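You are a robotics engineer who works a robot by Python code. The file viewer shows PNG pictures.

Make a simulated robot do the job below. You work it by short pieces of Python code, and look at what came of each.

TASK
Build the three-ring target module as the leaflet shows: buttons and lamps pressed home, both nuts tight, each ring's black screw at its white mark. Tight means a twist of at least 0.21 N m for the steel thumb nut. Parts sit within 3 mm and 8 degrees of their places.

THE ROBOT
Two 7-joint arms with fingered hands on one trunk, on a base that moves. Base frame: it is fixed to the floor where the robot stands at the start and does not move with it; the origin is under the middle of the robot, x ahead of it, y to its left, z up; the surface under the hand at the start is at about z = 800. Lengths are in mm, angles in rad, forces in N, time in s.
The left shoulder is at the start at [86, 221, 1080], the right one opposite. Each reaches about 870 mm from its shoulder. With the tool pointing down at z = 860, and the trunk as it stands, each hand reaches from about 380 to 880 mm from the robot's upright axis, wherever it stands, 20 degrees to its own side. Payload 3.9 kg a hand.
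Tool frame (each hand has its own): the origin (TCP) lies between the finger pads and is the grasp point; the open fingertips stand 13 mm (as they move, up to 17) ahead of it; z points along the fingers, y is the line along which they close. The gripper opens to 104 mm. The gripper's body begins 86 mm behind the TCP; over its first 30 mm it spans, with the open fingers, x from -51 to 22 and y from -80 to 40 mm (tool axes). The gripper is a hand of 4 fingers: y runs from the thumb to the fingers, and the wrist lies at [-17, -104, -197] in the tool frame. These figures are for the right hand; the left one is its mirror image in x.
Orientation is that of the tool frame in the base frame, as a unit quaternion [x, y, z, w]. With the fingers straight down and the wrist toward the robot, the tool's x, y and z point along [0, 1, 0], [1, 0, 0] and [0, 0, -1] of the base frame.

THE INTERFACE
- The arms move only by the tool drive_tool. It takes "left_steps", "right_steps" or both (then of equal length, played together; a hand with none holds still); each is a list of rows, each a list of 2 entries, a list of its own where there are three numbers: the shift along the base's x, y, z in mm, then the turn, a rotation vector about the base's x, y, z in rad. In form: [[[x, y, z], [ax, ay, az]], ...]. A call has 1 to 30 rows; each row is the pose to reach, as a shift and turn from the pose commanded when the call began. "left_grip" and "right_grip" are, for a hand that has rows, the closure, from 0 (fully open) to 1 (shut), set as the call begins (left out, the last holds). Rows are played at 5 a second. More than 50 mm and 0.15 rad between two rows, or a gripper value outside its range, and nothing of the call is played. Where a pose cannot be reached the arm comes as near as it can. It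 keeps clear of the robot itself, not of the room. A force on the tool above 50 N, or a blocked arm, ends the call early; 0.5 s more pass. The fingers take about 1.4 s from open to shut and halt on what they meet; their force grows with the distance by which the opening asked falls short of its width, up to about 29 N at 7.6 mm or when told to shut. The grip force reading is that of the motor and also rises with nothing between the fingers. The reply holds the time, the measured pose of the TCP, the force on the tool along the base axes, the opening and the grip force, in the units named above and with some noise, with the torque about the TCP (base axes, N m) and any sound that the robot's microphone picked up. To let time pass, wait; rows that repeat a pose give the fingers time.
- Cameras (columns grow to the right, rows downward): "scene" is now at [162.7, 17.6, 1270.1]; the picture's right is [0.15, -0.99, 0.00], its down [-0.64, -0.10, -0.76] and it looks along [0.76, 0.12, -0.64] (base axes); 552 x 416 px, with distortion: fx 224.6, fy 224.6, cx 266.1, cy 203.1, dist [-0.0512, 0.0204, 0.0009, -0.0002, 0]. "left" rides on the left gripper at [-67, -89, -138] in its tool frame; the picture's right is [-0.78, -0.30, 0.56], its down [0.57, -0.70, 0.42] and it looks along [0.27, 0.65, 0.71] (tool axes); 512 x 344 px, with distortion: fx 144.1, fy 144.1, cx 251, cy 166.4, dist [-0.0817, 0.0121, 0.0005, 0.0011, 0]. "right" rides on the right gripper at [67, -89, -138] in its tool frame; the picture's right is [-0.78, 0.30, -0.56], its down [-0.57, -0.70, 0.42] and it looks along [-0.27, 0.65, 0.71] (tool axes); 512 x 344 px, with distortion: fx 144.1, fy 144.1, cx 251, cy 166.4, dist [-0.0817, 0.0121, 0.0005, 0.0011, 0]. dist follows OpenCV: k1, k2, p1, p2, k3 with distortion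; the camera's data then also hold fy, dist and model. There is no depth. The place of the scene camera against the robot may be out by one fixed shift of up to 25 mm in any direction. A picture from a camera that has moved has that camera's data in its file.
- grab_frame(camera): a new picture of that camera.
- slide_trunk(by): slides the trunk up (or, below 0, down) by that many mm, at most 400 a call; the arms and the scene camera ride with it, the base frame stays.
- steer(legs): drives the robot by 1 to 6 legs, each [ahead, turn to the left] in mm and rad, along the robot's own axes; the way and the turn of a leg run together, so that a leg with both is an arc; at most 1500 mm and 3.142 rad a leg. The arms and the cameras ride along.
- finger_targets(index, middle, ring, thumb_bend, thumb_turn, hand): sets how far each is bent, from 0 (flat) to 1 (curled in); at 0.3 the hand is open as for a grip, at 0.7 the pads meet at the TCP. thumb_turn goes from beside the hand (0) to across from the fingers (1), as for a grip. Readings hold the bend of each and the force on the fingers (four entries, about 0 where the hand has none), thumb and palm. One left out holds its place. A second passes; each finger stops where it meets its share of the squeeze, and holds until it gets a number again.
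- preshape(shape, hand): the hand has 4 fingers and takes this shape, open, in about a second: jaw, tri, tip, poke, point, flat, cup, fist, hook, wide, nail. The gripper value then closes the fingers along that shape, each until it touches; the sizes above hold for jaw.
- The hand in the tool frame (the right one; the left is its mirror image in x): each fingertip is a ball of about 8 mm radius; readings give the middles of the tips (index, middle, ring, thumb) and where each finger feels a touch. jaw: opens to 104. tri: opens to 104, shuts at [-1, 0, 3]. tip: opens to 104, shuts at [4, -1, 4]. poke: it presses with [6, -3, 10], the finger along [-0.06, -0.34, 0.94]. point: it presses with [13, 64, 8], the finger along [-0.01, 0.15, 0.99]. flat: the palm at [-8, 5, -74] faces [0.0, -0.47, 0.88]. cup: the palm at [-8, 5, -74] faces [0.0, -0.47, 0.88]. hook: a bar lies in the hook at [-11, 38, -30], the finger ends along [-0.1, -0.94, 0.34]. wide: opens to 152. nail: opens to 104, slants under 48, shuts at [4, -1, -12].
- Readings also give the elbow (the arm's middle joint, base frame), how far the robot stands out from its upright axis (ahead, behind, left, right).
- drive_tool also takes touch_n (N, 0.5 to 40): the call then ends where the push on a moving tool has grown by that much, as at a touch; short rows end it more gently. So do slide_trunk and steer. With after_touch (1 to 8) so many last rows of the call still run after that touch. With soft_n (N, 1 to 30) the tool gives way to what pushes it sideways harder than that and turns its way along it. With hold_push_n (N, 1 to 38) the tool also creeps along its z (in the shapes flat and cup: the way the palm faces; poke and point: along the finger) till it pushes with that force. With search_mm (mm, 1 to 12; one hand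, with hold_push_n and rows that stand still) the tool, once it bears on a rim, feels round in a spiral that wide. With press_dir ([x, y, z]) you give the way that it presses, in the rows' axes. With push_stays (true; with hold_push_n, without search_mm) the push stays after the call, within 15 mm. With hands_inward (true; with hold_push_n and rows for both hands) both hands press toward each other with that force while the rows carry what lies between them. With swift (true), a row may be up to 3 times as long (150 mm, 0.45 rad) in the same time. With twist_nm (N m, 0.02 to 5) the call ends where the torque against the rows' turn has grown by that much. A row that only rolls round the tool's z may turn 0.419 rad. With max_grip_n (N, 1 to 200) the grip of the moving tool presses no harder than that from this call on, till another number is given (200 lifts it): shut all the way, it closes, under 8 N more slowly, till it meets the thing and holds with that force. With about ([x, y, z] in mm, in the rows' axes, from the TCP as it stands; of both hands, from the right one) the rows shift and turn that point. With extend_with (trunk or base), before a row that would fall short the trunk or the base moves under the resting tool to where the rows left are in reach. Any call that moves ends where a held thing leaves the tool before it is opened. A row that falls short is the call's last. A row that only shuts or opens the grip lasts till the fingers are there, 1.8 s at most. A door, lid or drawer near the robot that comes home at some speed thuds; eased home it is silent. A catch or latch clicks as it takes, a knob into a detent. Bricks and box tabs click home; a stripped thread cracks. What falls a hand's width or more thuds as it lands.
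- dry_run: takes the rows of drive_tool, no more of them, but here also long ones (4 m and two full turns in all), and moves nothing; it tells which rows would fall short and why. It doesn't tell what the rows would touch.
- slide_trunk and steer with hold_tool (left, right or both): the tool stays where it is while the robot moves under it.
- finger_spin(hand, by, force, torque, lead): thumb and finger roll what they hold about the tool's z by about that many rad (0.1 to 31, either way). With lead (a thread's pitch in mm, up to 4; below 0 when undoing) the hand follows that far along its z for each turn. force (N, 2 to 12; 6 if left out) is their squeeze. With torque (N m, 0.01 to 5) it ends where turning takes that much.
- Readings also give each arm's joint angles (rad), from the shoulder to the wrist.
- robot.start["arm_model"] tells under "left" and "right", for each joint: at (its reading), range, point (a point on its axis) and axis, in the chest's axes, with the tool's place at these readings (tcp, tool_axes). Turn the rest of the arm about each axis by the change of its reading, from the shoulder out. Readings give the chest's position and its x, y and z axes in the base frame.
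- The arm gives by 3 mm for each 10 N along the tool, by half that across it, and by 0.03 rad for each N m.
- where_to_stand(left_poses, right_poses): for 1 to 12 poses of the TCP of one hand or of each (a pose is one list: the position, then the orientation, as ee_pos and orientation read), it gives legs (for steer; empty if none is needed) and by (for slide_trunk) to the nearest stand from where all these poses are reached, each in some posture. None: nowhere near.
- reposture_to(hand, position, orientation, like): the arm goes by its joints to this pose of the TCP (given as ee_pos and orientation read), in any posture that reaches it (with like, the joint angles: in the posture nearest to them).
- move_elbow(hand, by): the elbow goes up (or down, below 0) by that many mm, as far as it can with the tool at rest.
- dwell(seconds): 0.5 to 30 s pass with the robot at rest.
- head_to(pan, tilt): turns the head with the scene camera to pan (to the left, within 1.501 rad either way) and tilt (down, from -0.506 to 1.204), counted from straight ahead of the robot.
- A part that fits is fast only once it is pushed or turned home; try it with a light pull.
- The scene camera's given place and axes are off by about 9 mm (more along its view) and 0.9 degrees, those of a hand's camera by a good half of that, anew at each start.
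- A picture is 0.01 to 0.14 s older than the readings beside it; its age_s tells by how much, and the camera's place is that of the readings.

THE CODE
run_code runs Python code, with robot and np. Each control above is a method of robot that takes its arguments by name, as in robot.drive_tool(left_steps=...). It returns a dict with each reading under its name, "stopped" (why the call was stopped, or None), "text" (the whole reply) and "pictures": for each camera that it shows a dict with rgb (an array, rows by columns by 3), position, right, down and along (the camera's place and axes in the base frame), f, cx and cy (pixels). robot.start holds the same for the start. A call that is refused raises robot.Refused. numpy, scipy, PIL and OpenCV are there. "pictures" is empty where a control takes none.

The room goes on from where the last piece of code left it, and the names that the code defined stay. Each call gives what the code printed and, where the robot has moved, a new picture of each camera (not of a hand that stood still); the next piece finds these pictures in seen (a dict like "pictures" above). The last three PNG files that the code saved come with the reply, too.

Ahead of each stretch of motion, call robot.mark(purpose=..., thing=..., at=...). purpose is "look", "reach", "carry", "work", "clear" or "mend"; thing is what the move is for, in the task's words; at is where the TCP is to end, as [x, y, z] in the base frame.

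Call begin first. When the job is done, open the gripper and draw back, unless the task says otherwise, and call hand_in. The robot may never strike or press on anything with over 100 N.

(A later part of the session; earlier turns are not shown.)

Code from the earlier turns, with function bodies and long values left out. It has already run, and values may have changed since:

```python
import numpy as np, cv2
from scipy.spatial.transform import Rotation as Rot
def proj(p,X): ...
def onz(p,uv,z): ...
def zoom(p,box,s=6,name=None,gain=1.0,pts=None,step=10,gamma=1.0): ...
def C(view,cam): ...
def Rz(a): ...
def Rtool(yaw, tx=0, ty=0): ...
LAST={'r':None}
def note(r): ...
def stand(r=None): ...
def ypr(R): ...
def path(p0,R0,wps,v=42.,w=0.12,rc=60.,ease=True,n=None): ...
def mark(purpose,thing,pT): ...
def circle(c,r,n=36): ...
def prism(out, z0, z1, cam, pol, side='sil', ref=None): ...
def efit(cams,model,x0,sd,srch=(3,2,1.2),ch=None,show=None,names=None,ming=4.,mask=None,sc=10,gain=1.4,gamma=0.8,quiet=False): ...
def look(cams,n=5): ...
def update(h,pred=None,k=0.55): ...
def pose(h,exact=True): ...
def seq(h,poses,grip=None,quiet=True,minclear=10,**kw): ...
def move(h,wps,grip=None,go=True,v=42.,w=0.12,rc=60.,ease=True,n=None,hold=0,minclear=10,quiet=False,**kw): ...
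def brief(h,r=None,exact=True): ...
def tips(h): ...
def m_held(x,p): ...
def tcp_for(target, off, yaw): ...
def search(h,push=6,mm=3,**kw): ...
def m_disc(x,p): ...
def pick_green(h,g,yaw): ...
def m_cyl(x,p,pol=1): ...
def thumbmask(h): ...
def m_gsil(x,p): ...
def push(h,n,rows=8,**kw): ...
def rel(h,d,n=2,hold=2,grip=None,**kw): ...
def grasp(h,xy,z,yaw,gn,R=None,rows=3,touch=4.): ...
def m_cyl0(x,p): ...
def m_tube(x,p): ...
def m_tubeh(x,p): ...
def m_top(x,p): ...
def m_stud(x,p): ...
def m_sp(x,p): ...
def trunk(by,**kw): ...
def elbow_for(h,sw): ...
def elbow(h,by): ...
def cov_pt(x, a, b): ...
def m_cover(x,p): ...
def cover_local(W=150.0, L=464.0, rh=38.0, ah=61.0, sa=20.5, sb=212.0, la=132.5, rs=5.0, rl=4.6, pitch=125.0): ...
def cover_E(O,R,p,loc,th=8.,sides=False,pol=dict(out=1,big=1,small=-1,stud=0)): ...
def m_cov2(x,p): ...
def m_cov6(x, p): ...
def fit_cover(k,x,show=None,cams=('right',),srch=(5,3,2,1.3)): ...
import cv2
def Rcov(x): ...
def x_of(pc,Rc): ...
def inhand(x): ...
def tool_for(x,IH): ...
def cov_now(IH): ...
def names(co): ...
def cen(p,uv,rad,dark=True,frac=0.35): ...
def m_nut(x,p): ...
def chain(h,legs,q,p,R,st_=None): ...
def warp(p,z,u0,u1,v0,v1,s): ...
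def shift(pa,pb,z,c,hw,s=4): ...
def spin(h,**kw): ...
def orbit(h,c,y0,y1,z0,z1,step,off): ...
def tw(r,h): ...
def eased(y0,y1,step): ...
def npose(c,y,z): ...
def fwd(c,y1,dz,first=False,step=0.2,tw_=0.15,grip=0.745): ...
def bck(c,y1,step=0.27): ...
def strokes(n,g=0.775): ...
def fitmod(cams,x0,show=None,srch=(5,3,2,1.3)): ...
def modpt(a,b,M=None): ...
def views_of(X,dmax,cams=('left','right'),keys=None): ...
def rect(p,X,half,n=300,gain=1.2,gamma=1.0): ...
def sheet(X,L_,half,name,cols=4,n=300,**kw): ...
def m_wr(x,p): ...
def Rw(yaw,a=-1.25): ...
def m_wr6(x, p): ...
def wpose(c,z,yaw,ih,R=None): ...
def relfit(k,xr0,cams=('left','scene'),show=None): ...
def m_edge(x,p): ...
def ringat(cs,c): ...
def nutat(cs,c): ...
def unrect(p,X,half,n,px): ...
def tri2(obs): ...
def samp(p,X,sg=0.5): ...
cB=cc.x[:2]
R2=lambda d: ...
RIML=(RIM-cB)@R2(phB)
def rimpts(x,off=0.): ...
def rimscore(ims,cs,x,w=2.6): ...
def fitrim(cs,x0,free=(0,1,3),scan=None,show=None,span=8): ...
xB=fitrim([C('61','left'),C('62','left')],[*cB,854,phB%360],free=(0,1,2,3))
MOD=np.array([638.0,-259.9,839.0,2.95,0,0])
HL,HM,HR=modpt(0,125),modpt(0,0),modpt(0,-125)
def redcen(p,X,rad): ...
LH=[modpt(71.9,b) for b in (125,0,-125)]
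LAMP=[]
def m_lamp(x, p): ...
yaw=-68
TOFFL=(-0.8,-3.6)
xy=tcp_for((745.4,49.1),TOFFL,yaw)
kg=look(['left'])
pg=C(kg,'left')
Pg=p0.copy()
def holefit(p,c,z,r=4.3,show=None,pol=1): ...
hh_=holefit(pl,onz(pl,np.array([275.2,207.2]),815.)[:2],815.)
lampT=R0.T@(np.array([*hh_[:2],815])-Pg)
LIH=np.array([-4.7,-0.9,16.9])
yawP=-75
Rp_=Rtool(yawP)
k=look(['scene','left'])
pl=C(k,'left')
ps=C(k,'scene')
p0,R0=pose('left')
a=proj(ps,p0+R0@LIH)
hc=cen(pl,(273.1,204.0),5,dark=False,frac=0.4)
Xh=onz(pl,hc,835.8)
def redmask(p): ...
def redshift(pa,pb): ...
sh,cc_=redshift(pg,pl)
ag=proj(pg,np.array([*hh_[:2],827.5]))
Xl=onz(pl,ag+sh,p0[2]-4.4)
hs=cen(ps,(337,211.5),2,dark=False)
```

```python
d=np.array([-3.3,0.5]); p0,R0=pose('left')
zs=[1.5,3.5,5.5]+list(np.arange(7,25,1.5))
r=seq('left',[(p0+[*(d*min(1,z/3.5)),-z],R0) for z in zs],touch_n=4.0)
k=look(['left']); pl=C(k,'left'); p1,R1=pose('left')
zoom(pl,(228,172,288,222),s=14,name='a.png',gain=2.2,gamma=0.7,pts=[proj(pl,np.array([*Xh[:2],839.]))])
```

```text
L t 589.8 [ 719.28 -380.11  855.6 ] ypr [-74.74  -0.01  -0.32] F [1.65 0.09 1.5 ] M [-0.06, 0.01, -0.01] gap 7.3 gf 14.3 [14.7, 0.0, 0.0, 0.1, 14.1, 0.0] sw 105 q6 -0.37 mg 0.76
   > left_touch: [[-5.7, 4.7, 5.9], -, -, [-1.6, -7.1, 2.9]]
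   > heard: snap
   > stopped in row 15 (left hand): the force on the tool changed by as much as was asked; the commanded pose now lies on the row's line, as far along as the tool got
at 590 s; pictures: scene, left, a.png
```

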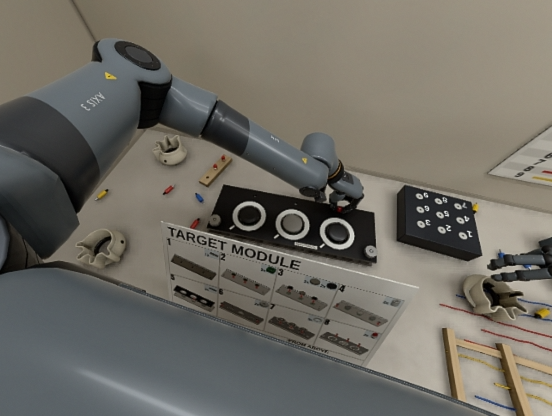

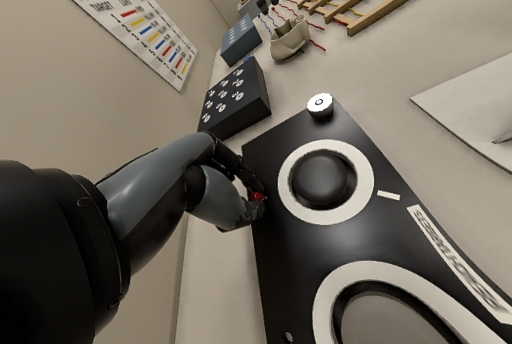

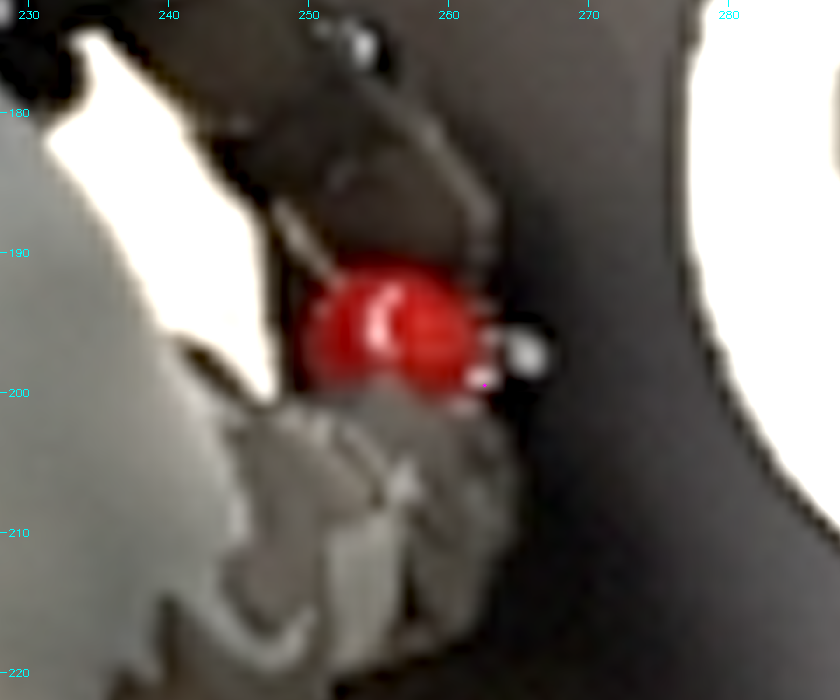

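```python
def presspull(h):
    p0,R0=pose(h); mark('work','lamp',p0)
    r=seq(h,[(p0+[0,0,z],R0) for z in (-2.5,-2.5,0.5,3,3,3)]); print('mean force',r.get(h+'_mean force')); return p0,R0,r
p0,R0,r=presspull('left')
assert r['left_mean force'][2]<-1.5
mark('clear','lamp',p0+[0,0,25])
r=seq('left',[(p0+[0,0,z],R0) for z in (2,3,10,22)],grip=1-32/104,max_grip_n=200)
xy=tcp_for(LAMP[1][:2]+[0.8,0.2],(-0.9,-3.0),yaw)
mark('reach','lamp',[*xy,831.5])
r=move('left',[(p0+[6,25,36],R0),((*xy,885),Rtool(yaw)),((*xy,851),Rtool(yaw))],rc=35)
k=look(['scene','left']); pl=C(k,'left')
a=redcen(pl,LAMP[1],8); XL=onz(pl,a,827.8); print(XL)
zoom(pl,(int(a[0])-35,int(a[1])-28,int(a[0])+35,int(a[1])+28),s=12,name='a.png',gain=1.4,gamma=0.8,pts=[proj(pl,np.array([*XL[:2],z])) for z in (815,821,828,834)])
```

```text
L t 591.1 [ 719.22 -380.21  857.07] ypr [-74.75   0.05  -0.32] F [ 3.03 -2.4  -4.4 ] M [-0.05, -0.04, 0.01] gap 7.4 gf 14.7 [14.2, 0.0, 0.0, 0.0, 11.5, 0.0] sw 105 q6 -0.38 mg 0.77
   > left_touch: [[-5.3, 4.4, 4.5], -, -, [-2.0, -6.6, 2.4]]
mean force [4.06, -1.39, -5.04]
L t 592.8 [ 718.17 -380.48  878.58] ypr [-74.7    0.05  -0.32] F [0.3 0.2 0.2] M [-0.0, -0.01, 0.01] gap 29.5 gf 0.0 [0.0, 0.1, 0.1, 0.0, 0.0, 0.0] sw 105 q6 -0.40 mg 0.76
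sim left 13 rows: ik err 0.1 min clear leaf/wall/table [143.  81. 118.] swivel [108. 114. 117. 116. 116. 117. 118. 118.] margin 0.52 q end [1.01, 1.23, -1.43, 1.34, 2.34, -0.77, -1.31]
L t 595.8 [790.96  37.71 851.72] ypr [-68.19  -0.1    0.13] F [ 0.   -0.54 -0.2 ] M [-0.01, 0.0, 0.02] gap 31.8 gf 0.0 [0.1, 0.0, 0.0, 0.0, 0.0, 0.0] sw 118 q6 -0.77 mg 0.52
[789.46  37.76 827.8 ]
at 596 s; pictures: scene, left, a.png
```

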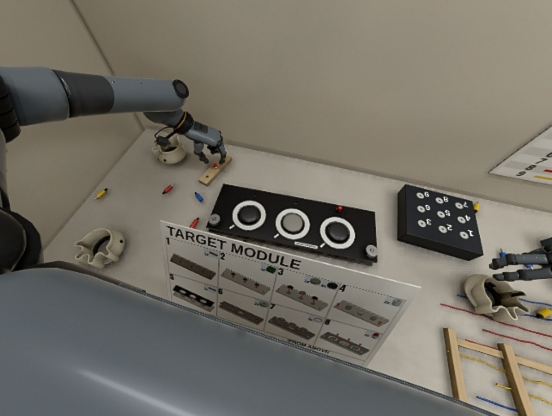

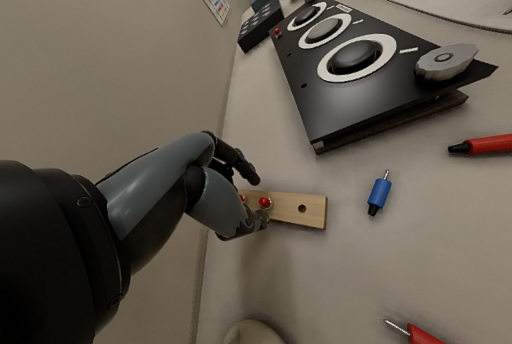

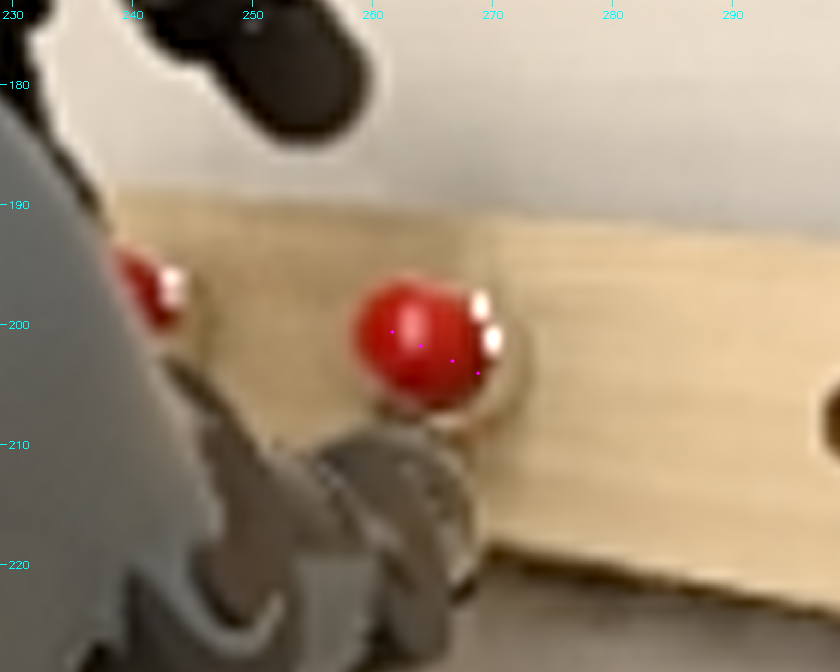

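```python
def lamp_pick_carry(XL,j):
    xy=tcp_for(XL,(-1.0,-2.9),yaw)
    r=grasp('left',xy,831.4,yaw,14,touch=3.)
    kg=look(['left']); pg=C(kg,'left'); p0,R0=pose('left'); Pg=p0.copy()
    LIH=np.array([-2.9,-1.2,Pg[2]-815.]); Rp_=Rtool(-75)
    mark('carry','lamp',wpose(LH[j],839,-75,LIH,Rp_)[0])
    up=[(p0+[0,0,z],R0) for z in (3,10,22)]
    P=up+path(up[-1][0],R0,[(p0+[-2,-5,55],R0),wpose(LH[j],878,-75,LIH,Rp_),wpose(LH[j],859,-75,LIH,Rp_)],rc=30)
    r=seq('left',P,quiet=False)
    k=look(['scene','left']); pl=C(k,'left'); ps=C(k,'scene'); p0,R0=pose('left')
    zoom(pl,(228,172,288,222),s=14,name='a.png',gain=2.2,gamma=0.7,pts=[proj(pl,np.array([*LH[j],835.8]))]+[proj(pl,p0+R0@(LIH+[0,0,dz])) for dz in (-13,0)])
    a=redcen(pl,p0+R0@[-3,-1,4.4],8); Xl=onz(pl,a+[0.63,2.74],p0[2]-4.4); print('red',a,'lamp axis',Xl,'in tool',R0.T@(Xl-p0))
    hc=cen(pl,proj(pl,np.array([*LH[j],835.8])),5,dark=False,frac=0.4); Xh=onz(pl,hc,835.8); print('hole',hc,Xh,LH[j],'shift',Xh[:2]-Xl[:2])
    return k,Xl,Xh,LIH
k,Xl,Xh,LIH=lamp_pick_carry(XL,1)
```

```text
L t 597.3 [792.62  37.79 831.51] ypr [-68.17  -0.1    0.19] F [ 0.48 -0.41  0.  ] M [0.02, -0.01, -0.03] gap 31.8 gf 0.0 [0.0, 0.0, 0.0, 0.1, 0.0, 0.0] sw 118 q6 -0.77 mg 0.52
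L t 599.0 [792.6   37.58 831.61] ypr [-68.25  -0.15   0.29] F [-1.04  0.09  1.  ] M [-0.01, 0.02, 0.02] gap 6.4 gf 14.0 [13.5, 0.1, 0.0, 0.0, 13.0, 0.0] sw 118 q6 -0.77 mg 0.52
   > left_touch: [[-6.2, 4.5, 5.1], -, -, [0.0, -6.7, 4.1]]
tips [[-7.4, 8.6, 3.5], [11.4, -3.5, -51.6], [30.1, -6.8, -59.7], [2.0, -11.7, 2.3]]
sim left 13 rows: ik err 0.0 min clear leaf/wall/table [135.  80. 101.] swivel [118. 117. 116. 115. 115. 116. 115. 115.] margin 0.52 q end [1.42, 0.99, -1.91, 1.95, 1.37, -0.28, 0.01]
L t 602.1 [ 713.44 -256.51  874.54] ypr [-74.87   0.22  -0.02] F [ 0.15 -0.71  0.3 ] M [-0.04, 0.03, 0.01] gap 5.5 gf 13.5 [14.1, 0.0, 0.0, 0.0, 13.9, 0.0] sw 112 q6 -0.32 mg 0.58
   > left_touch: [[-6.2, 4.7, 5.2], -, -, [-0.9, -8.2, 4.2]]
red [256.34 195.22] lamp axis [ 710.59 -255.79  870.14] in tool [-2.55 -1.42  4.41]
hole [270.86 204.18] [ 709.77 -255.87  835.8 ] [ 709.8 -256.2] shift [-0.82 -0.08]
at 602 s; pictures: scene, left, a.png
```

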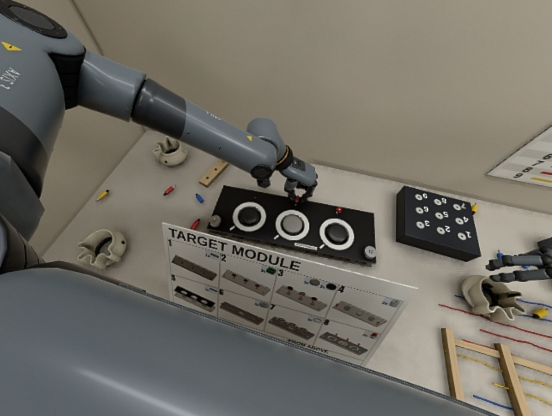

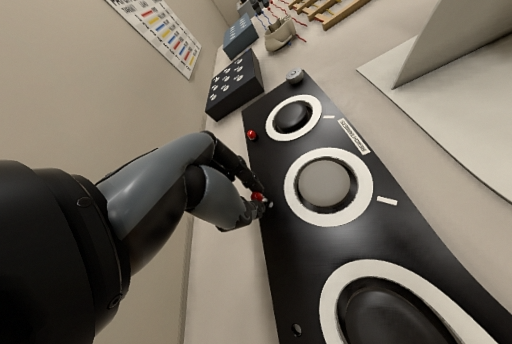

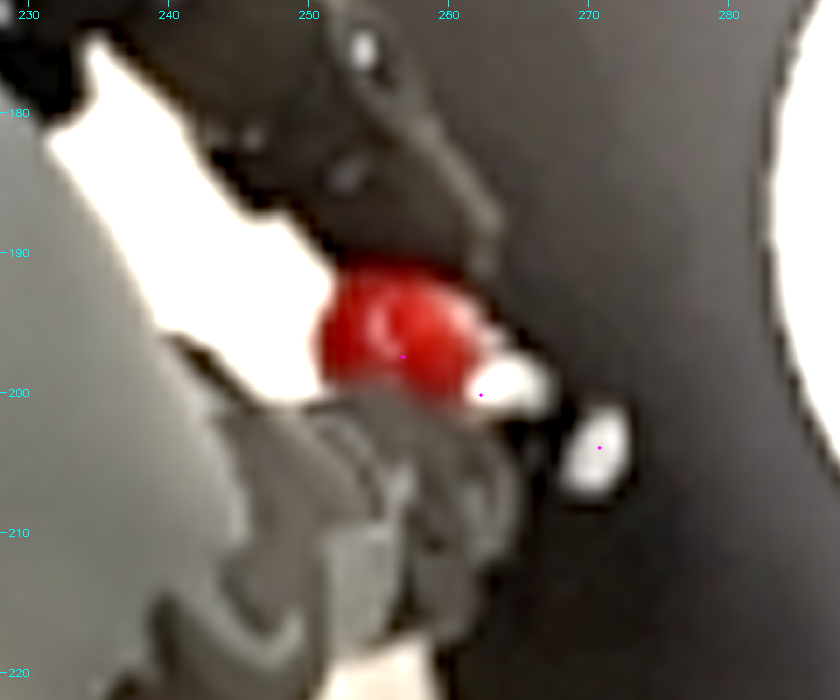

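```python
def lamp_down(d):
    p0,R0=pose('left'); zs=[2,4]+list(np.arange(5.5,p0[2]-852,1.5))
    return seq('left',[(p0+[*(np.array(d)*min(1,z/3.5)),-z],R0) for z in zs],touch_n=4.5)
r=lamp_down((-0.3,-0.2))
```

```text
L t 605.7 [ 712.88 -256.54  855.48] ypr [-74.77   0.33  -0.08] F [-0.67  0.48  1.3 ] M [-0.03, 0.01, -0.01] gap 5.2 gf 13.9 [14.7, 0.1, 0.0, 0.1, 14.6, 0.1] sw 112 q6 -0.30 mg 0.62
   > left_touch: [[-6.0, 4.9, 5.7], -, -, [-1.3, -9.0, 4.0]]
   > heard: snap
   > stopped in row 14 (left hand): the force on the tool changed by as much as was asked; the commanded pose now lies on the row's line, as far along as the tool got
at 606 s; pictures: scene, left
```

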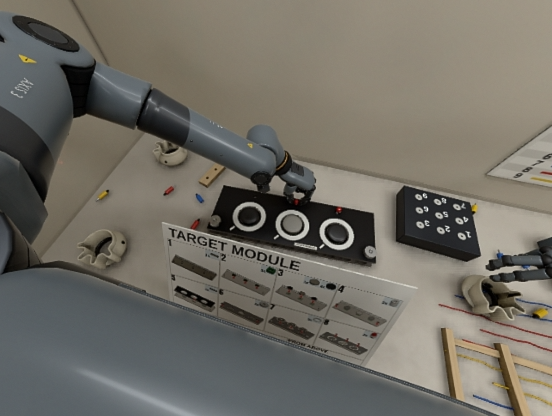

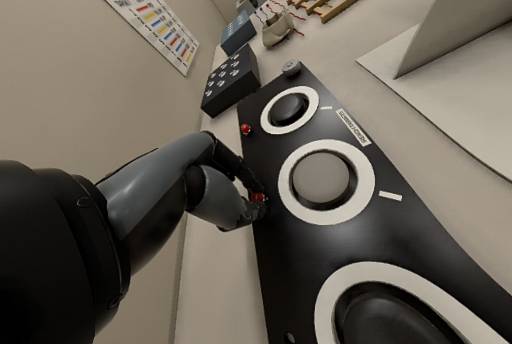

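```python
p0,R0,r=presspull('left')
assert r['left_mean force'][2]<-1.5
mark('clear','lamp',p0+[0,0,25])
r=seq('left',[(p0+[0,0,z],R0) for z in (2,3,10,22)],grip=1-32/104,max_grip_n=200)
xy=tcp_for(LAMP[2][:2]+[1.2,0.6],(-1.0,-2.9),yaw)
mark('reach','lamp',[*xy,831.5])
r=move('left',[(p0+[10,25,36],R0),((*xy,885),Rtool(yaw)),((*xy,851),Rtool(yaw))],rc=35)
k=look(['scene','left']); pl=C(k,'left')
a=redcen(pl,LAMP[2],8); XL=onz(pl,a,827.8); print(XL)
zoom(pl,(int(a[0])-35,int(a[1])-28,int(a[0])+35,int(a[1])+28),s=12,name='a.png',gain=1.4,gamma=0.8,pts=[proj(pl,np.array([*XL[:2],z])) for z in (815,821,828,834)])
```

```text
L t 606.9 [ 712.54 -256.69  856.95] ypr [-74.79   0.34  -0.11] F [-0.74  0.84 -2.7 ] M [-0.06, -0.01, 0.0] gap 4.5 gf 14.0 [13.0, 0.0, 0.1, 0.0, 13.2, 0.0] sw 112 q6 -0.30 mg 0.62
   > left_touch: [[-6.0, 3.8, 5.4], -, -, [-1.4, -8.6, 3.9]]
mean force [-0.36, 0.11, -2.57]
L t 609.2 [ 712.87 -256.65  878.12] ypr [-74.8    0.31  -0.04] F [-1.04 -0.45  1.2 ] M [0.01, 0.04, 0.03] gap 33.1 gf 0.0 [0.0, 0.1, 0.0, 0.0, 0.0, 0.0] sw 112 q6 -0.33 mg 0.57
sim left 10 rows: ik err 0.1 min clear leaf/wall/table [142.  37. 118.] swivel [114. 117. 116. 115. 115. 115. 115. 115. 115. 115. 115.] margin 0.54 q end [1.04, 1.06, -1.39, 1.09, 2.32, -0.86, -1.33]
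L t 611.6 [835.8   25.97 850.62] ypr [-68.02  -0.11  -0.12] F [-0.07 -0.72 -0.1 ] M [0.01, -0.0, -0.02] gap 33.1 gf 0.0 [0.1, 0.0, 0.1, 0.0, 0.1, 0.0] sw 114 q6 -0.88 mg 0.56
[832.84  25.35 827.8 ]
at 612 s; pictures: scene, left, a.png
```

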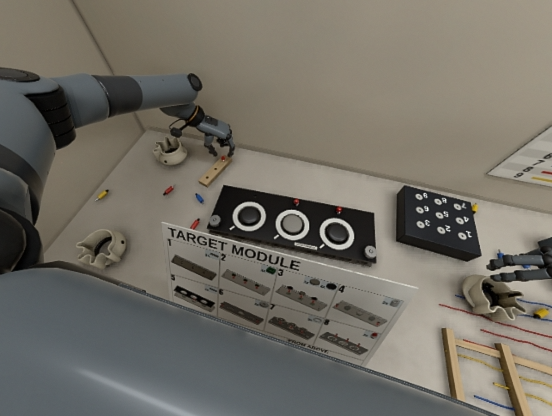

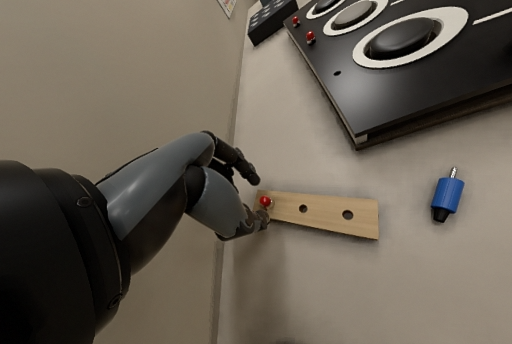

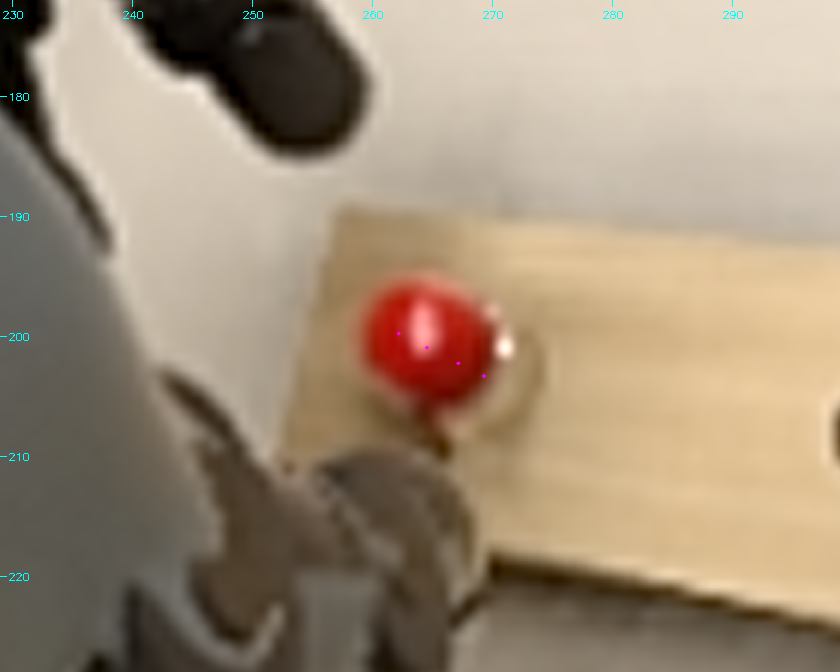

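```python
k,Xl,Xh,LIH=lamp_pick_carry(XL,0)
```

```text
L t 613.0 [835.97  25.79 831.96] ypr [-68.01  -0.05  -0.08] F [-0.39  0.91 -0.7 ] M [-0.03, -0.03, 0.0] gap 33.1 gf 0.1 [0.1, 0.0, 0.0, 0.1, 0.1, 0.0] sw 114 q6 -0.88 mg 0.57
L t 614.9 [836.11  26.05 832.24] ypr [-67.99  -0.06  -0.1 ] F [-0.45 -0.04  0.4 ] M [-0.01, 0.01, 0.0] gap 7.1 gf 14.1 [12.3, 0.1, 0.0, 0.1, 12.4, 0.1] sw 114 q6 -0.88 mg 0.57
   > left_touch: [[-5.5, 4.3, 4.8], -, -, [0.1, -8.4, 3.2]]
tips [[-6.7, 7.7, 3.9], [10.5, -4.1, -51.5], [30.1, -6.6, -59.5], [1.9, -12.7, 1.8]]
sim left 11 rows: ik err 0.1 min clear leaf/wall/table [129.  36. 102.] swivel [114. 114. 113. 113. 113. 113. 114. 114. 114. 114. 115. 115.] margin 0.51 q end [1.22, 1.3, -1.7, 1.98, 1.84, -0.43, -0.66]
L t 617.6 [ 706.75 -131.53  876.71] ypr [-75.09   0.02  -0.01] F [-0.24  0.2  -0.6 ] M [0.01, -0.01, 0.0] gap 7.4 gf 14.0 [13.0, 0.0, 0.1, 0.0, 12.9, 0.1] sw 115 q6 -0.42 mg 0.53
   > left_touch: [[-6.1, 4.6, 4.9], -, -, [-1.6, -8.3, 3.2]]
red [257.44 196.29] lamp axis [ 702.63 -129.09  872.31] in tool [-3.36 -3.42  4.4 ]
hole [272.19 205.05] [ 702.39 -130.07  835.8 ] [ 703.37 -131.37] shift [-0.24 -0.98]
at 618 s; pictures: scene, left, a.png
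```

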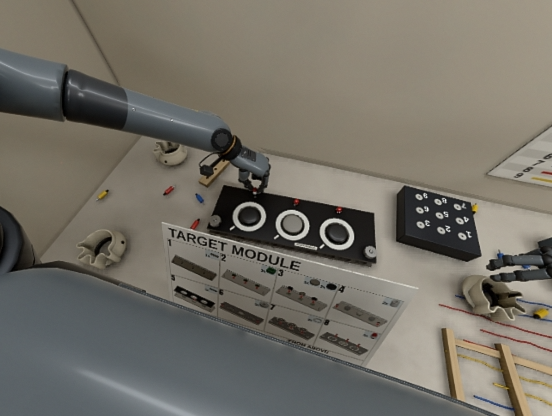

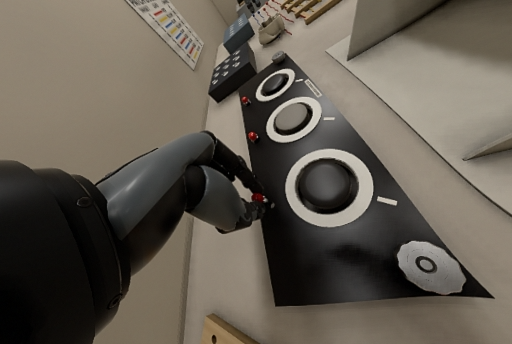

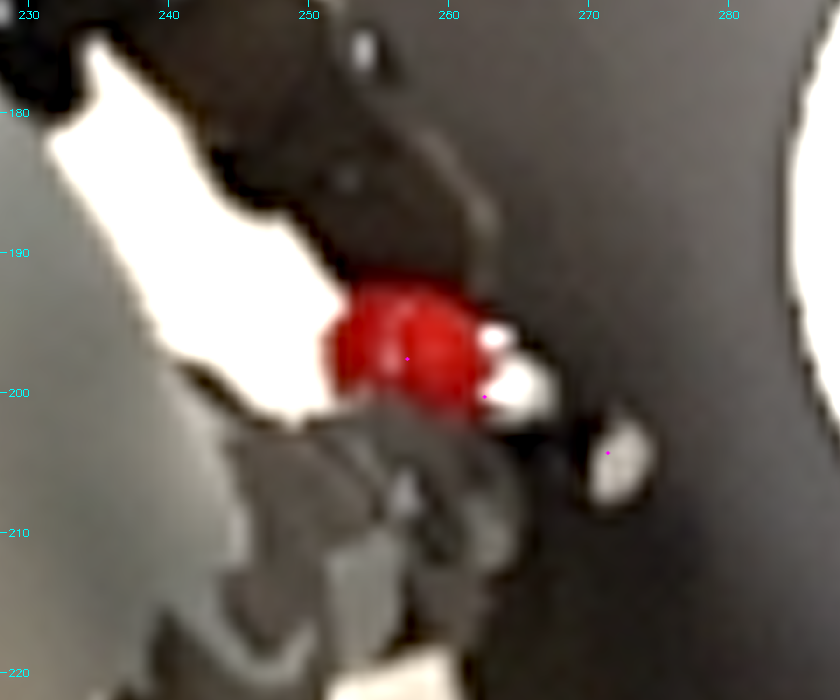

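```python
r=lamp_down((0.1,-0.1))
```

```text
L t 621.2 [ 706.82 -132.75  855.98] ypr [-75.17   0.07  -0.04] F [0.3  0.74 1.5 ] M [-0.02, 0.02, -0.01] gap 7.4 gf 13.7 [13.9, 0.0, 0.1, 0.0, 14.7, 0.0] sw 116 q6 -0.40 mg 0.57
   > left_touch: [[-6.0, 3.7, 3.8], -, -, [-2.5, -9.1, 1.6]]
   > heard: snap
   > stopped in row 15 (left hand): the force on the tool changed by as much as was asked; the commanded pose now lies on the row's line, as far along as the tool got
at 621 s; pictures: scene, left
```

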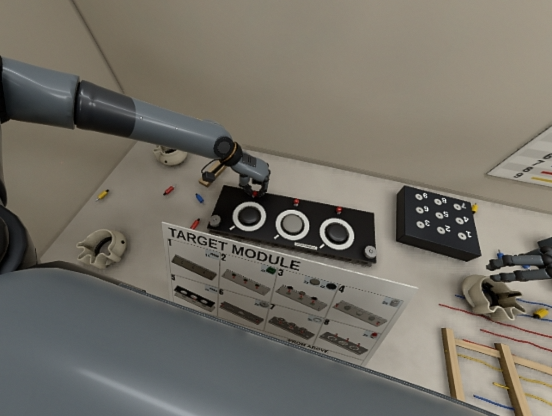

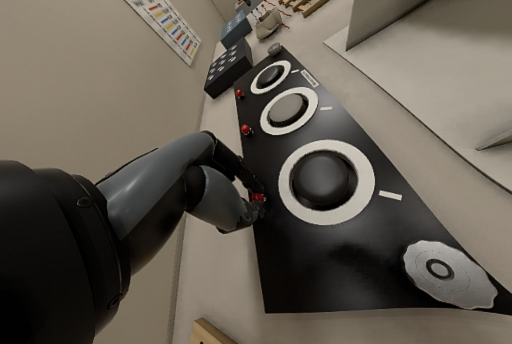

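```python
p0,R0,r=presspull('left')
assert r['left_mean force'][2]<-1.5
mark('clear','lamp',p0+[0,0,25])
r=seq('left',[(p0+[0,0,z],R0) for z in (2,3,10,22)],grip=1-32/104,max_grip_n=200)
from scipy.spatial import cKDTree
dense=np.vstack([RIML+(np.roll(RIML,-1,0)-RIML)*t for t in (0,0.33,0.66)]); kd=cKDTree(dense)
for al in (136,140,143,146,149,152):
    out=[]
    for rr in (45.5,48,52):
        out.append([round(kd.query(rr*np.array([np.cos(np.radians(a_)),np.sin(np.radians(a_))]))[0]-1.6,1) for a_ in (al,al+180)])
    print(al,out)
for a_ in (280,283,286,289,292):
    print('valley',a_,[round(kd.query(rr*np.array([np.cos(np.radians(a_)),np.sin(np.radians(a_))]))[0]-1.6,1) for rr in (40,43,46,50,55,60)])
ql=np.array(LAST['r']['left_joint angles']); p0,R0=pose('left'); st=stand(); print(st)
yB=184+145+7.4-360; yL=yB-40
chain('left',[[((760,30,905),-55),((*cB,905),yB),((*cB,855),yB)],[((*cB,930),yB),((700,20,935),-45),((*HL,930),yL),((*HL,890),yL)]],ql,p0,R0)
```

```text
L t 622.4 [ 706.59 -132.28  858.06] ypr [-75.17   0.07  -0.09] F [-1.84  2.67 -5.1 ] M [0.0, -0.02, -0.01] gap 8.8 gf 14.2 [11.7, 0.1, 0.1, 0.1, 13.5, 0.0] sw 115 q6 -0.40 mg 0.57
   > left_touch: [[-6.2, 2.5, 3.7], -, -, [-1.1, -9.5, 3.6]]
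mean force [-1.94, 0.77, -5.05]
L t 624.5 [ 706.94 -132.38  878.27] ypr [-75.17   0.04  -0.01] F [-0.71 -0.69  0.7 ] M [-0.02, -0.06, -0.03] gap 29.5 gf 0.0 [0.1, 0.0, 0.1, 0.0, 0.0, 0.0] sw 114 q6 -0.43 mg 0.53
136 [[5.9, -1.1], [8.4, -0.5], [12.4, 0.7]]
140 [[5.8, 1.9], [8.3, 2.7], [12.3, 4.1]]
143 [[5.7, 4.2], [8.2, 5.0], [12.2, 6.5]]
146 [[5.6, 6.3], [8.1, 7.4], [12.1, 9.0]]
149 [[5.5, 8.5], [8.0, 9.7], [11.6, 11.4]]
152 [[5.2, 8.6], [7.3, 11.1], [9.2, 13.8]]
valley 280 [1.9, 4.1, 5.5, 7.0, 9.1, 11.8]
valley 283 [2.7, 5.5, 7.7, 9.4, 11.5, 14.3]
valley 286 [2.7, 5.4, 7.2, 9.1, 11.2, 14.0]
valley 289 [1.7, 3.7, 5.1, 6.6, 8.7, 11.4]
valley 292 [0.2, 1.7, 2.9, 4.2, 6.2, 9.0]
(np.float64(209.63862502054238), np.float64(-290.9608683302557), np.float64(-0.023481776934763887), np.float64(1264.7))
sim left 12 rows: ik err 0.0 min clear leaf/wall/table [134.  37. 122.] swivel [115. 117. 120. 122. 125. 128. 128.] margin 0.47 q end [0.94, 1.33, -1.45, 1.12, 2.39, -0.52, -0.9]
sim left 14 rows: ik err 0.0 min clear leaf/wall/table [ 41.  37. 142.] swivel [127. 125. 123. 121. 118. 114. 110. 110.] margin 0.14 q end [1.07, 1.51, -1.77, 2.32, 0.89, -0.31, 0.26]
at 624 s; pictures: scene, left
```

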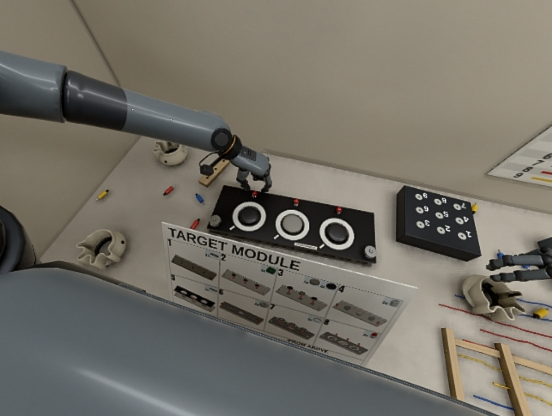

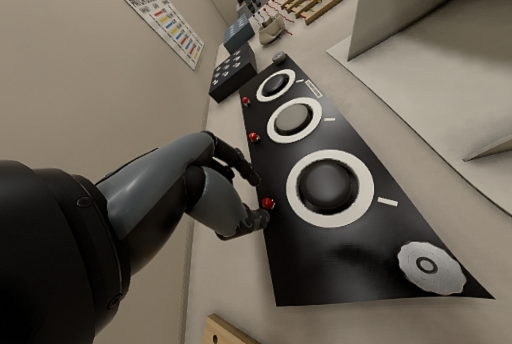

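```python
PHT=141.1+MOD[3]; print('target screw direction',PHT)
def gripB(x):
    d=x[3]+150; yw=(d+6.8+180)%360-180
    mid=np.array(x[:2])-5*R2(d)[:,0]
    return tcp_for(mid,(0.3,-5.7),yw),yw
xy,yB=gripB(xB); print(xy,yB)
yL=yB+PHT-xB[3]; off=R2(yB).T@(xB[:2]-xy); xyL=tcp_for(HL,off,yL)
chain('left',[[((760,30,905),-55),((*xy,905),yB),((*xy,829),yB)],[((*xy,905),yB),((720,20,925),-40),((*xyL,915),yL),((*xyL,862),yL)]],ql,p0,R0)
mark('reach','cream ring',[*xy,829])
r=move('left',[((745,-40,905),Rtool(-60)),((*xy,908),Rtool(yB)),((*xy,880),Rtool(yB))],rc=40,grip=0.0,max_grip_n=200)
k=look(['scene','left']); pl=C(k,'left'); print(tips('left'))
xB2=fitrim([pl],xB,free=(0,1,3),show='a.png')
```

```text
target screw direction 144.04999999999998
[811.65 223.94] -19.224427380145244
sim left 13 rows: ik err 0.0 min clear leaf/wall/table [134.  39.  96.] swivel [115. 117. 120. 123. 126. 129. 130. 130.] margin 0.48 q end [0.89, 1.28, -1.45, 1.06, 2.38, -0.46, -0.86]
sim left 15 rows: ik err 0.0 min clear leaf/wall/table [ 44.  39. 115.] swivel [129. 128. 126. 124. 120. 116. 112. 110. 110.] margin 0.19 q end [0.99, 1.46, -1.8, 2.23, 0.59, -0.26, 0.54]
sim left 12 rows: ik err 0.0 min clear leaf/wall/table [134.  39. 147.] swivel [115. 117. 120. 123. 125. 128. 128.] margin 0.54 q end [1.0, 1.42, -1.52, 1.23, 2.32, -0.47, -0.73]
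L t 627.4 [811.35 223.13 880.65] ypr [-19.18   0.15   0.11] F [-0.    1.08 -0.1 ] M [0.01, -0.01, 0.01] gap 92.5 gf 0.0 [0.0, 0.1, 0.0, 0.0, 0.1, 0.0] sw 127 q6 -0.47 mg 0.58
[[-12.2, 58.2, 3.1], [10.9, -4.4, -46.1], [29.7, -7.0, -54.6], [0.1, -60.3, 1.5]]
rim [814.8 216.8 853.4 182.6] score 12.4
at 629 s; pictures: scene, left, a.png
```

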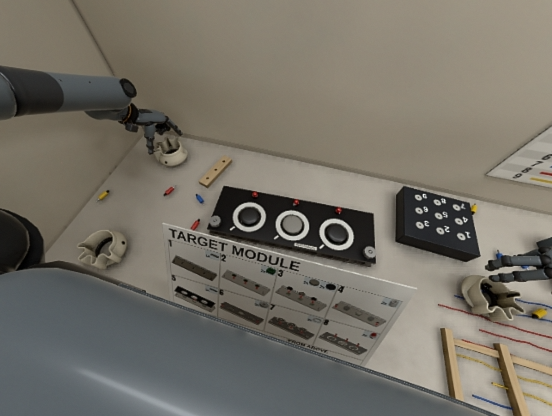

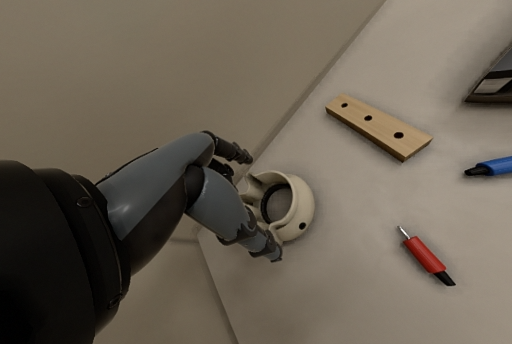

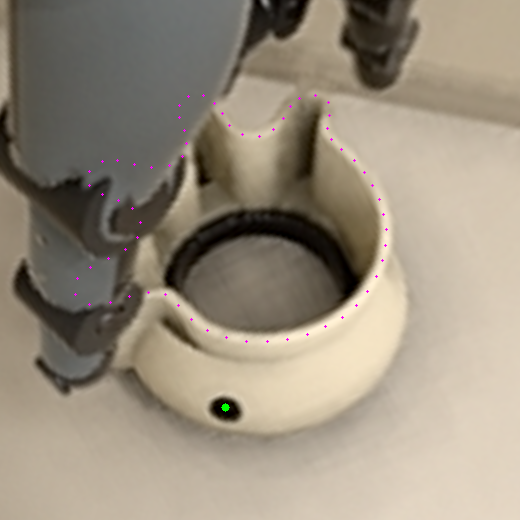

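```python
xB=np.array([814.7,216.6,853.6,183.5]); xy,yB=gripB(xB)
r=move('left',[((*xy,866),Rtool(yB)),((*xy,829),Rtool(yB))],v=6,rc=5,quiet=True,touch_n=3.)
print(r['stopped'])
if not r['stopped']:
    p0,R0=pose('left')
    r=seq('left',[(p0,R0)]*3,grip=1.0,max_grip_n=16)
    for i in range(3):
        if r['left_finger forces'][4]>11: break
        r=note(robot.dwell(seconds=0.5)); update('left',pose('left')); brief('left')
    print(tips('left'))
    k=look(['left']); pl=C(k,'left'); xBg=fitrim([pl],xB,free=(0,1,3),show='a.png')
```

```text
L t 633.6 [811.71 225.05 834.45] ypr [-19.67  -0.05  -0.14] F [0.54 0.   0.2 ] M [0.01, -0.0, 0.02] gap 92.6 gf 0.0 [0.3, 0.2, 0.1, 0.1, 0.0, 0.1] sw 127 q6 -0.49 mg 0.53
   > stopped in row 11 (left hand): the force on the tool changed by as much as was asked; the commanded pose now lies on the row's line, as far along as the tool got
stopped in row 11 (left hand): the force on the tool changed by as much as was asked; the commanded pose now lies on the row's line, as far along as the tool got
at 634 s; pictures: scene, left
```

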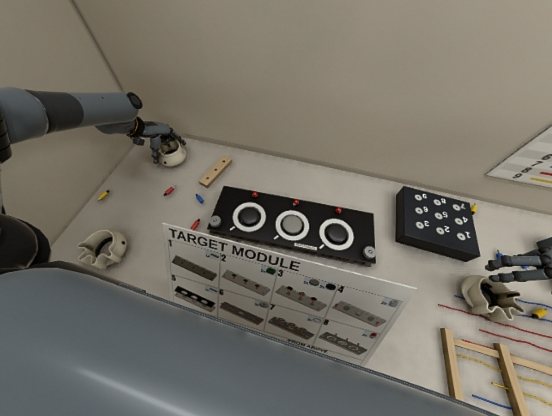

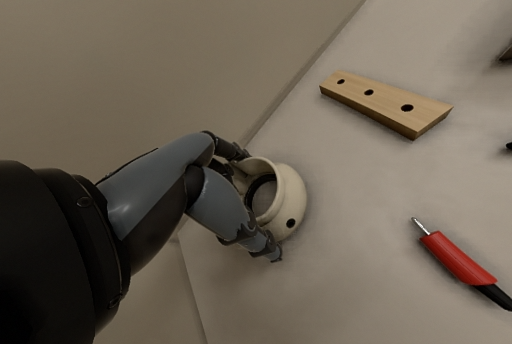

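```python
k=look(['left','scene']); pl=C(k,'left'); ps=C(k,'scene')
xBg=fitrim([pl],xB,free=(0,1,3),scan=np.arange(-10,11,2),span=6,show='a.png')
a=proj(ps,np.array([*xB[:2],845])); zoom(ps,(int(a[0])-35,int(a[1])-30,int(a[0])+30,int(a[1])+25),s=13,name='b.png',gain=1.6,gamma=0.8)
zoom(pl,(200,125,320,270),s=7,name='c.png',gain=2.0,gamma=0.7)
```

```text
rim [811.7 218.6 853.6 183.9] score 9.6
at 637 s; pictures: a.png, b.png, c.png
```

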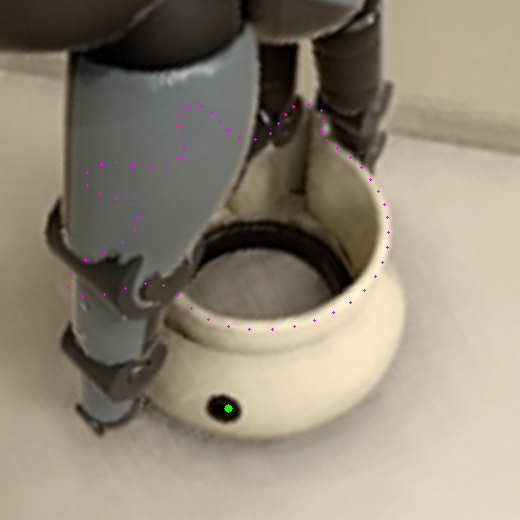

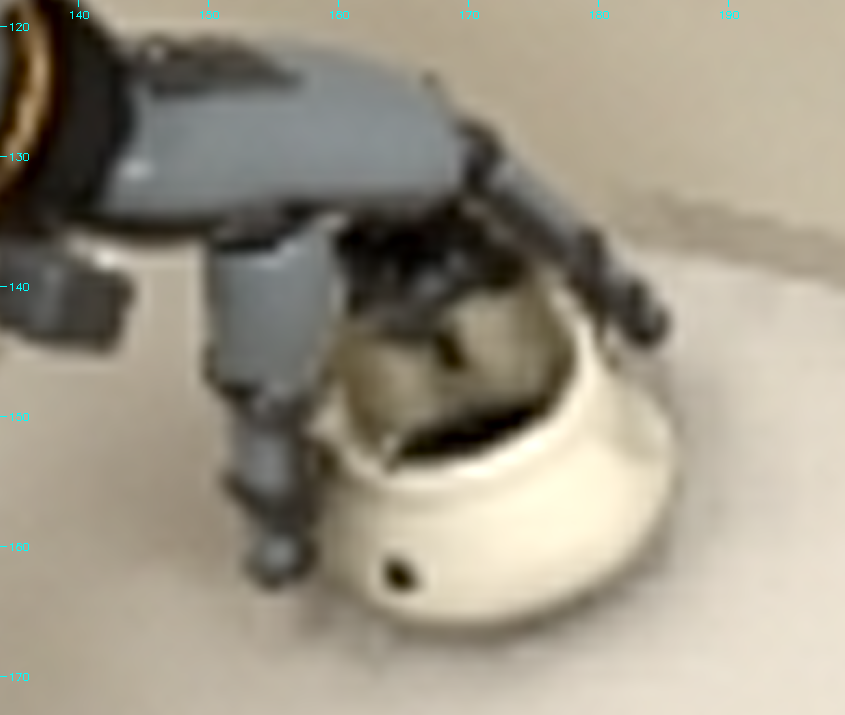

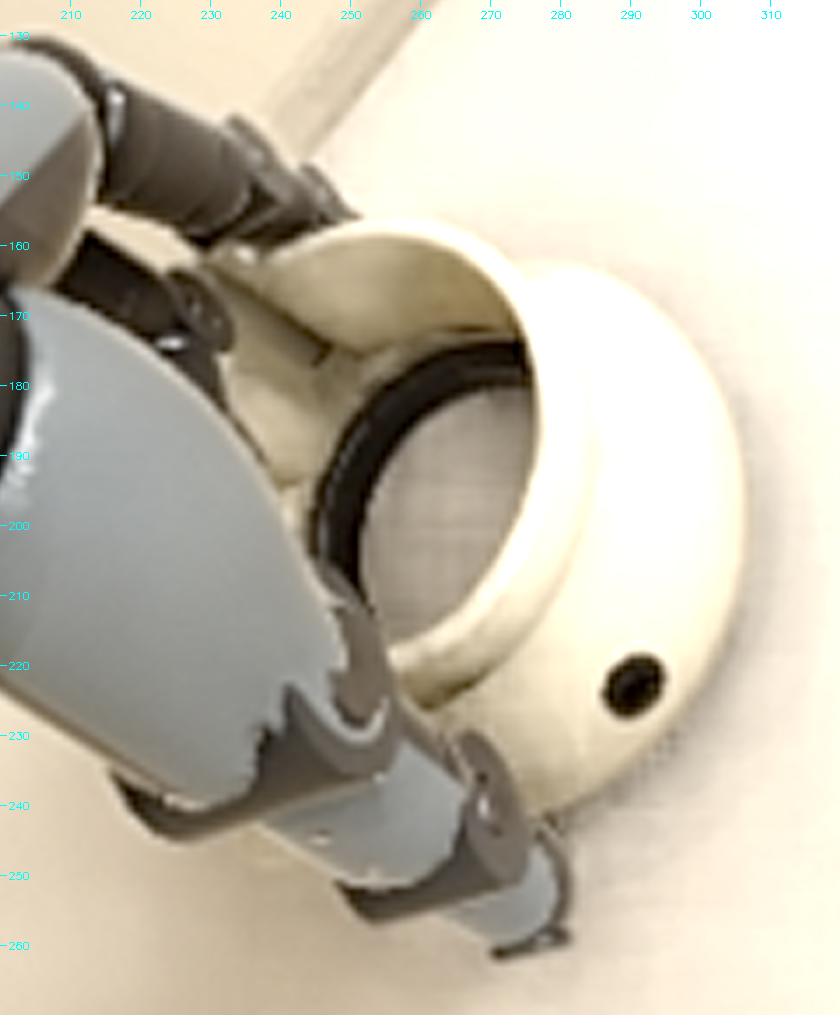

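```python
p0,R0=pose('left'); p1=p0+[-0.8,0.3,1.5]
r=seq('left',[(p1,R0)]*3,grip=1.0,max_grip_n=16)
for i in range(3):
    if r['left_finger forces'][4]>11: break
    r=note(robot.dwell(seconds=0.5)); update('left',pose('left')); brief('left')
print(tips('left'))
k=look(['left','scene']); pl=C(k,'left'); ps=C(k,'scene'); xBg=fitrim([pl,ps],np.r_[xBg,0,0],free=(0,1,2,3,4,5),show='a.png')
```

```text
L t 640.0 [810.61 224.85 836.22] ypr [-19.66   0.02  -0.13] F [ 0.93 -0.37  1.1 ] M [0.04, 0.06, -0.01] gap 89.2 gf 16.1 [15.5, 0.3, 0.0, 0.1, 13.6, 0.0] sw 127 q6 -0.49 mg 0.53
   > left_touch: [[-10.1, 38.8, -20.5], -, -, [1.2, -45.4, 5.4]]
[[-10.3, 46.1, 5.7], [11.2, -2.6, -50.1], [30.6, -7.1, -57.9], [1.0, -50.8, 3.5]]
rim [810.3 221.2 853.2 184.2   1.1   1.6] score 6.9
at 640 s; pictures: scene, left, a.png
```

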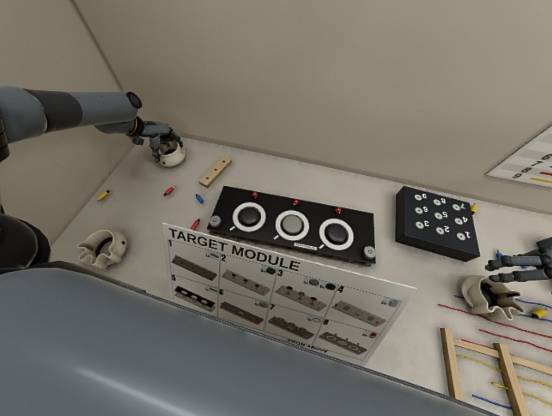

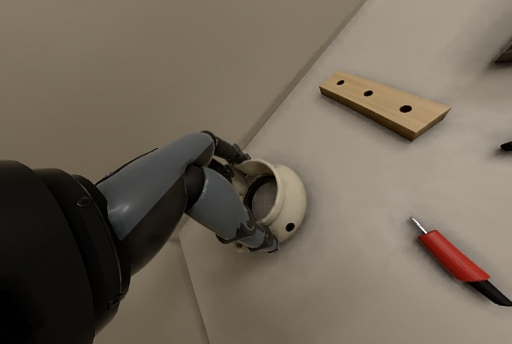

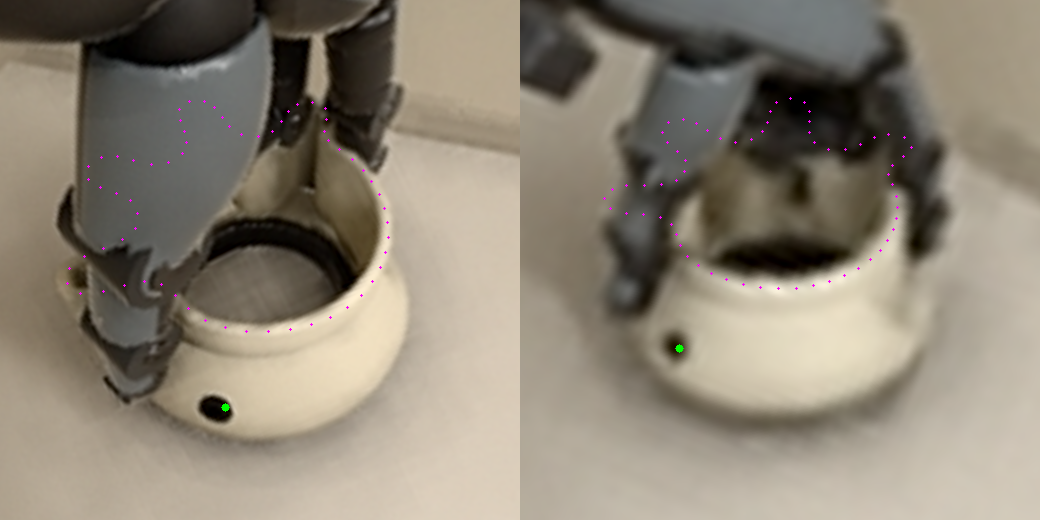

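```python
def screwpt(x):
    R=Rring(x); return np.array(x[:3])+R@np.array([48.5,0,-27.8])
def Rring(x):
    n=np.array([-np.tan(np.radians(x[4])),-np.tan(np.radians(x[5])),1.]); n/=np.linalg.norm(n); ax=np.cross([0,0,1.],n); s=np.linalg.norm(ax)
    return (Rot.from_rotvec(ax/s*np.arcsin(s)).as_matrix() if s>1e-9 else np.eye(3))@Rz(np.radians(x[3]))
p0,R0=pose('left')
mark('carry','cream ring',[*xyL,869])
r=seq('left',[(p0+[0,0,z],R0) for z in (2,6,11,15,15,15)]); print(r['left_mean force'],tips('left'))
k=look(['left','scene']); pl=C(k,'left'); ps=C(k,'scene')
zoom(pl,(200,125,320,270),s=6,name='c.png',gain=1.7,gamma=0.7)
xh=fitrim([pl,ps],xBg+[0,0,15,0,0,0],free=(0,1,2,3,4,5),show='a.png')
```

```text
L t 641.3 [810.78 225.1  850.1 ] ypr [-19.67   0.02  -0.14] F [-0.22 -0.56 -0.9 ] M [-0.01, -0.05, 0.01] gap 87.8 gf 16.0 [13.6, 0.0, 0.1, 0.1, 12.4, 0.0] sw 126 q6 -0.49 mg 0.55
   > left_touch: [[-8.5, 41.7, 6.5], -, -, [-0.1, -43.2, 4.9]]
[0.08, 0.14, -0.99] [[-10.6, 45.9, 5.1], [11.4, -1.1, -57.0], [30.2, -5.3, -63.4], [0.3, -49.1, 3.8]]
rim [810.5 221.9 866.1 183.1   3.7   1.4] score 7.0
at 641 s; pictures: scene, left, c.png, a.png
```

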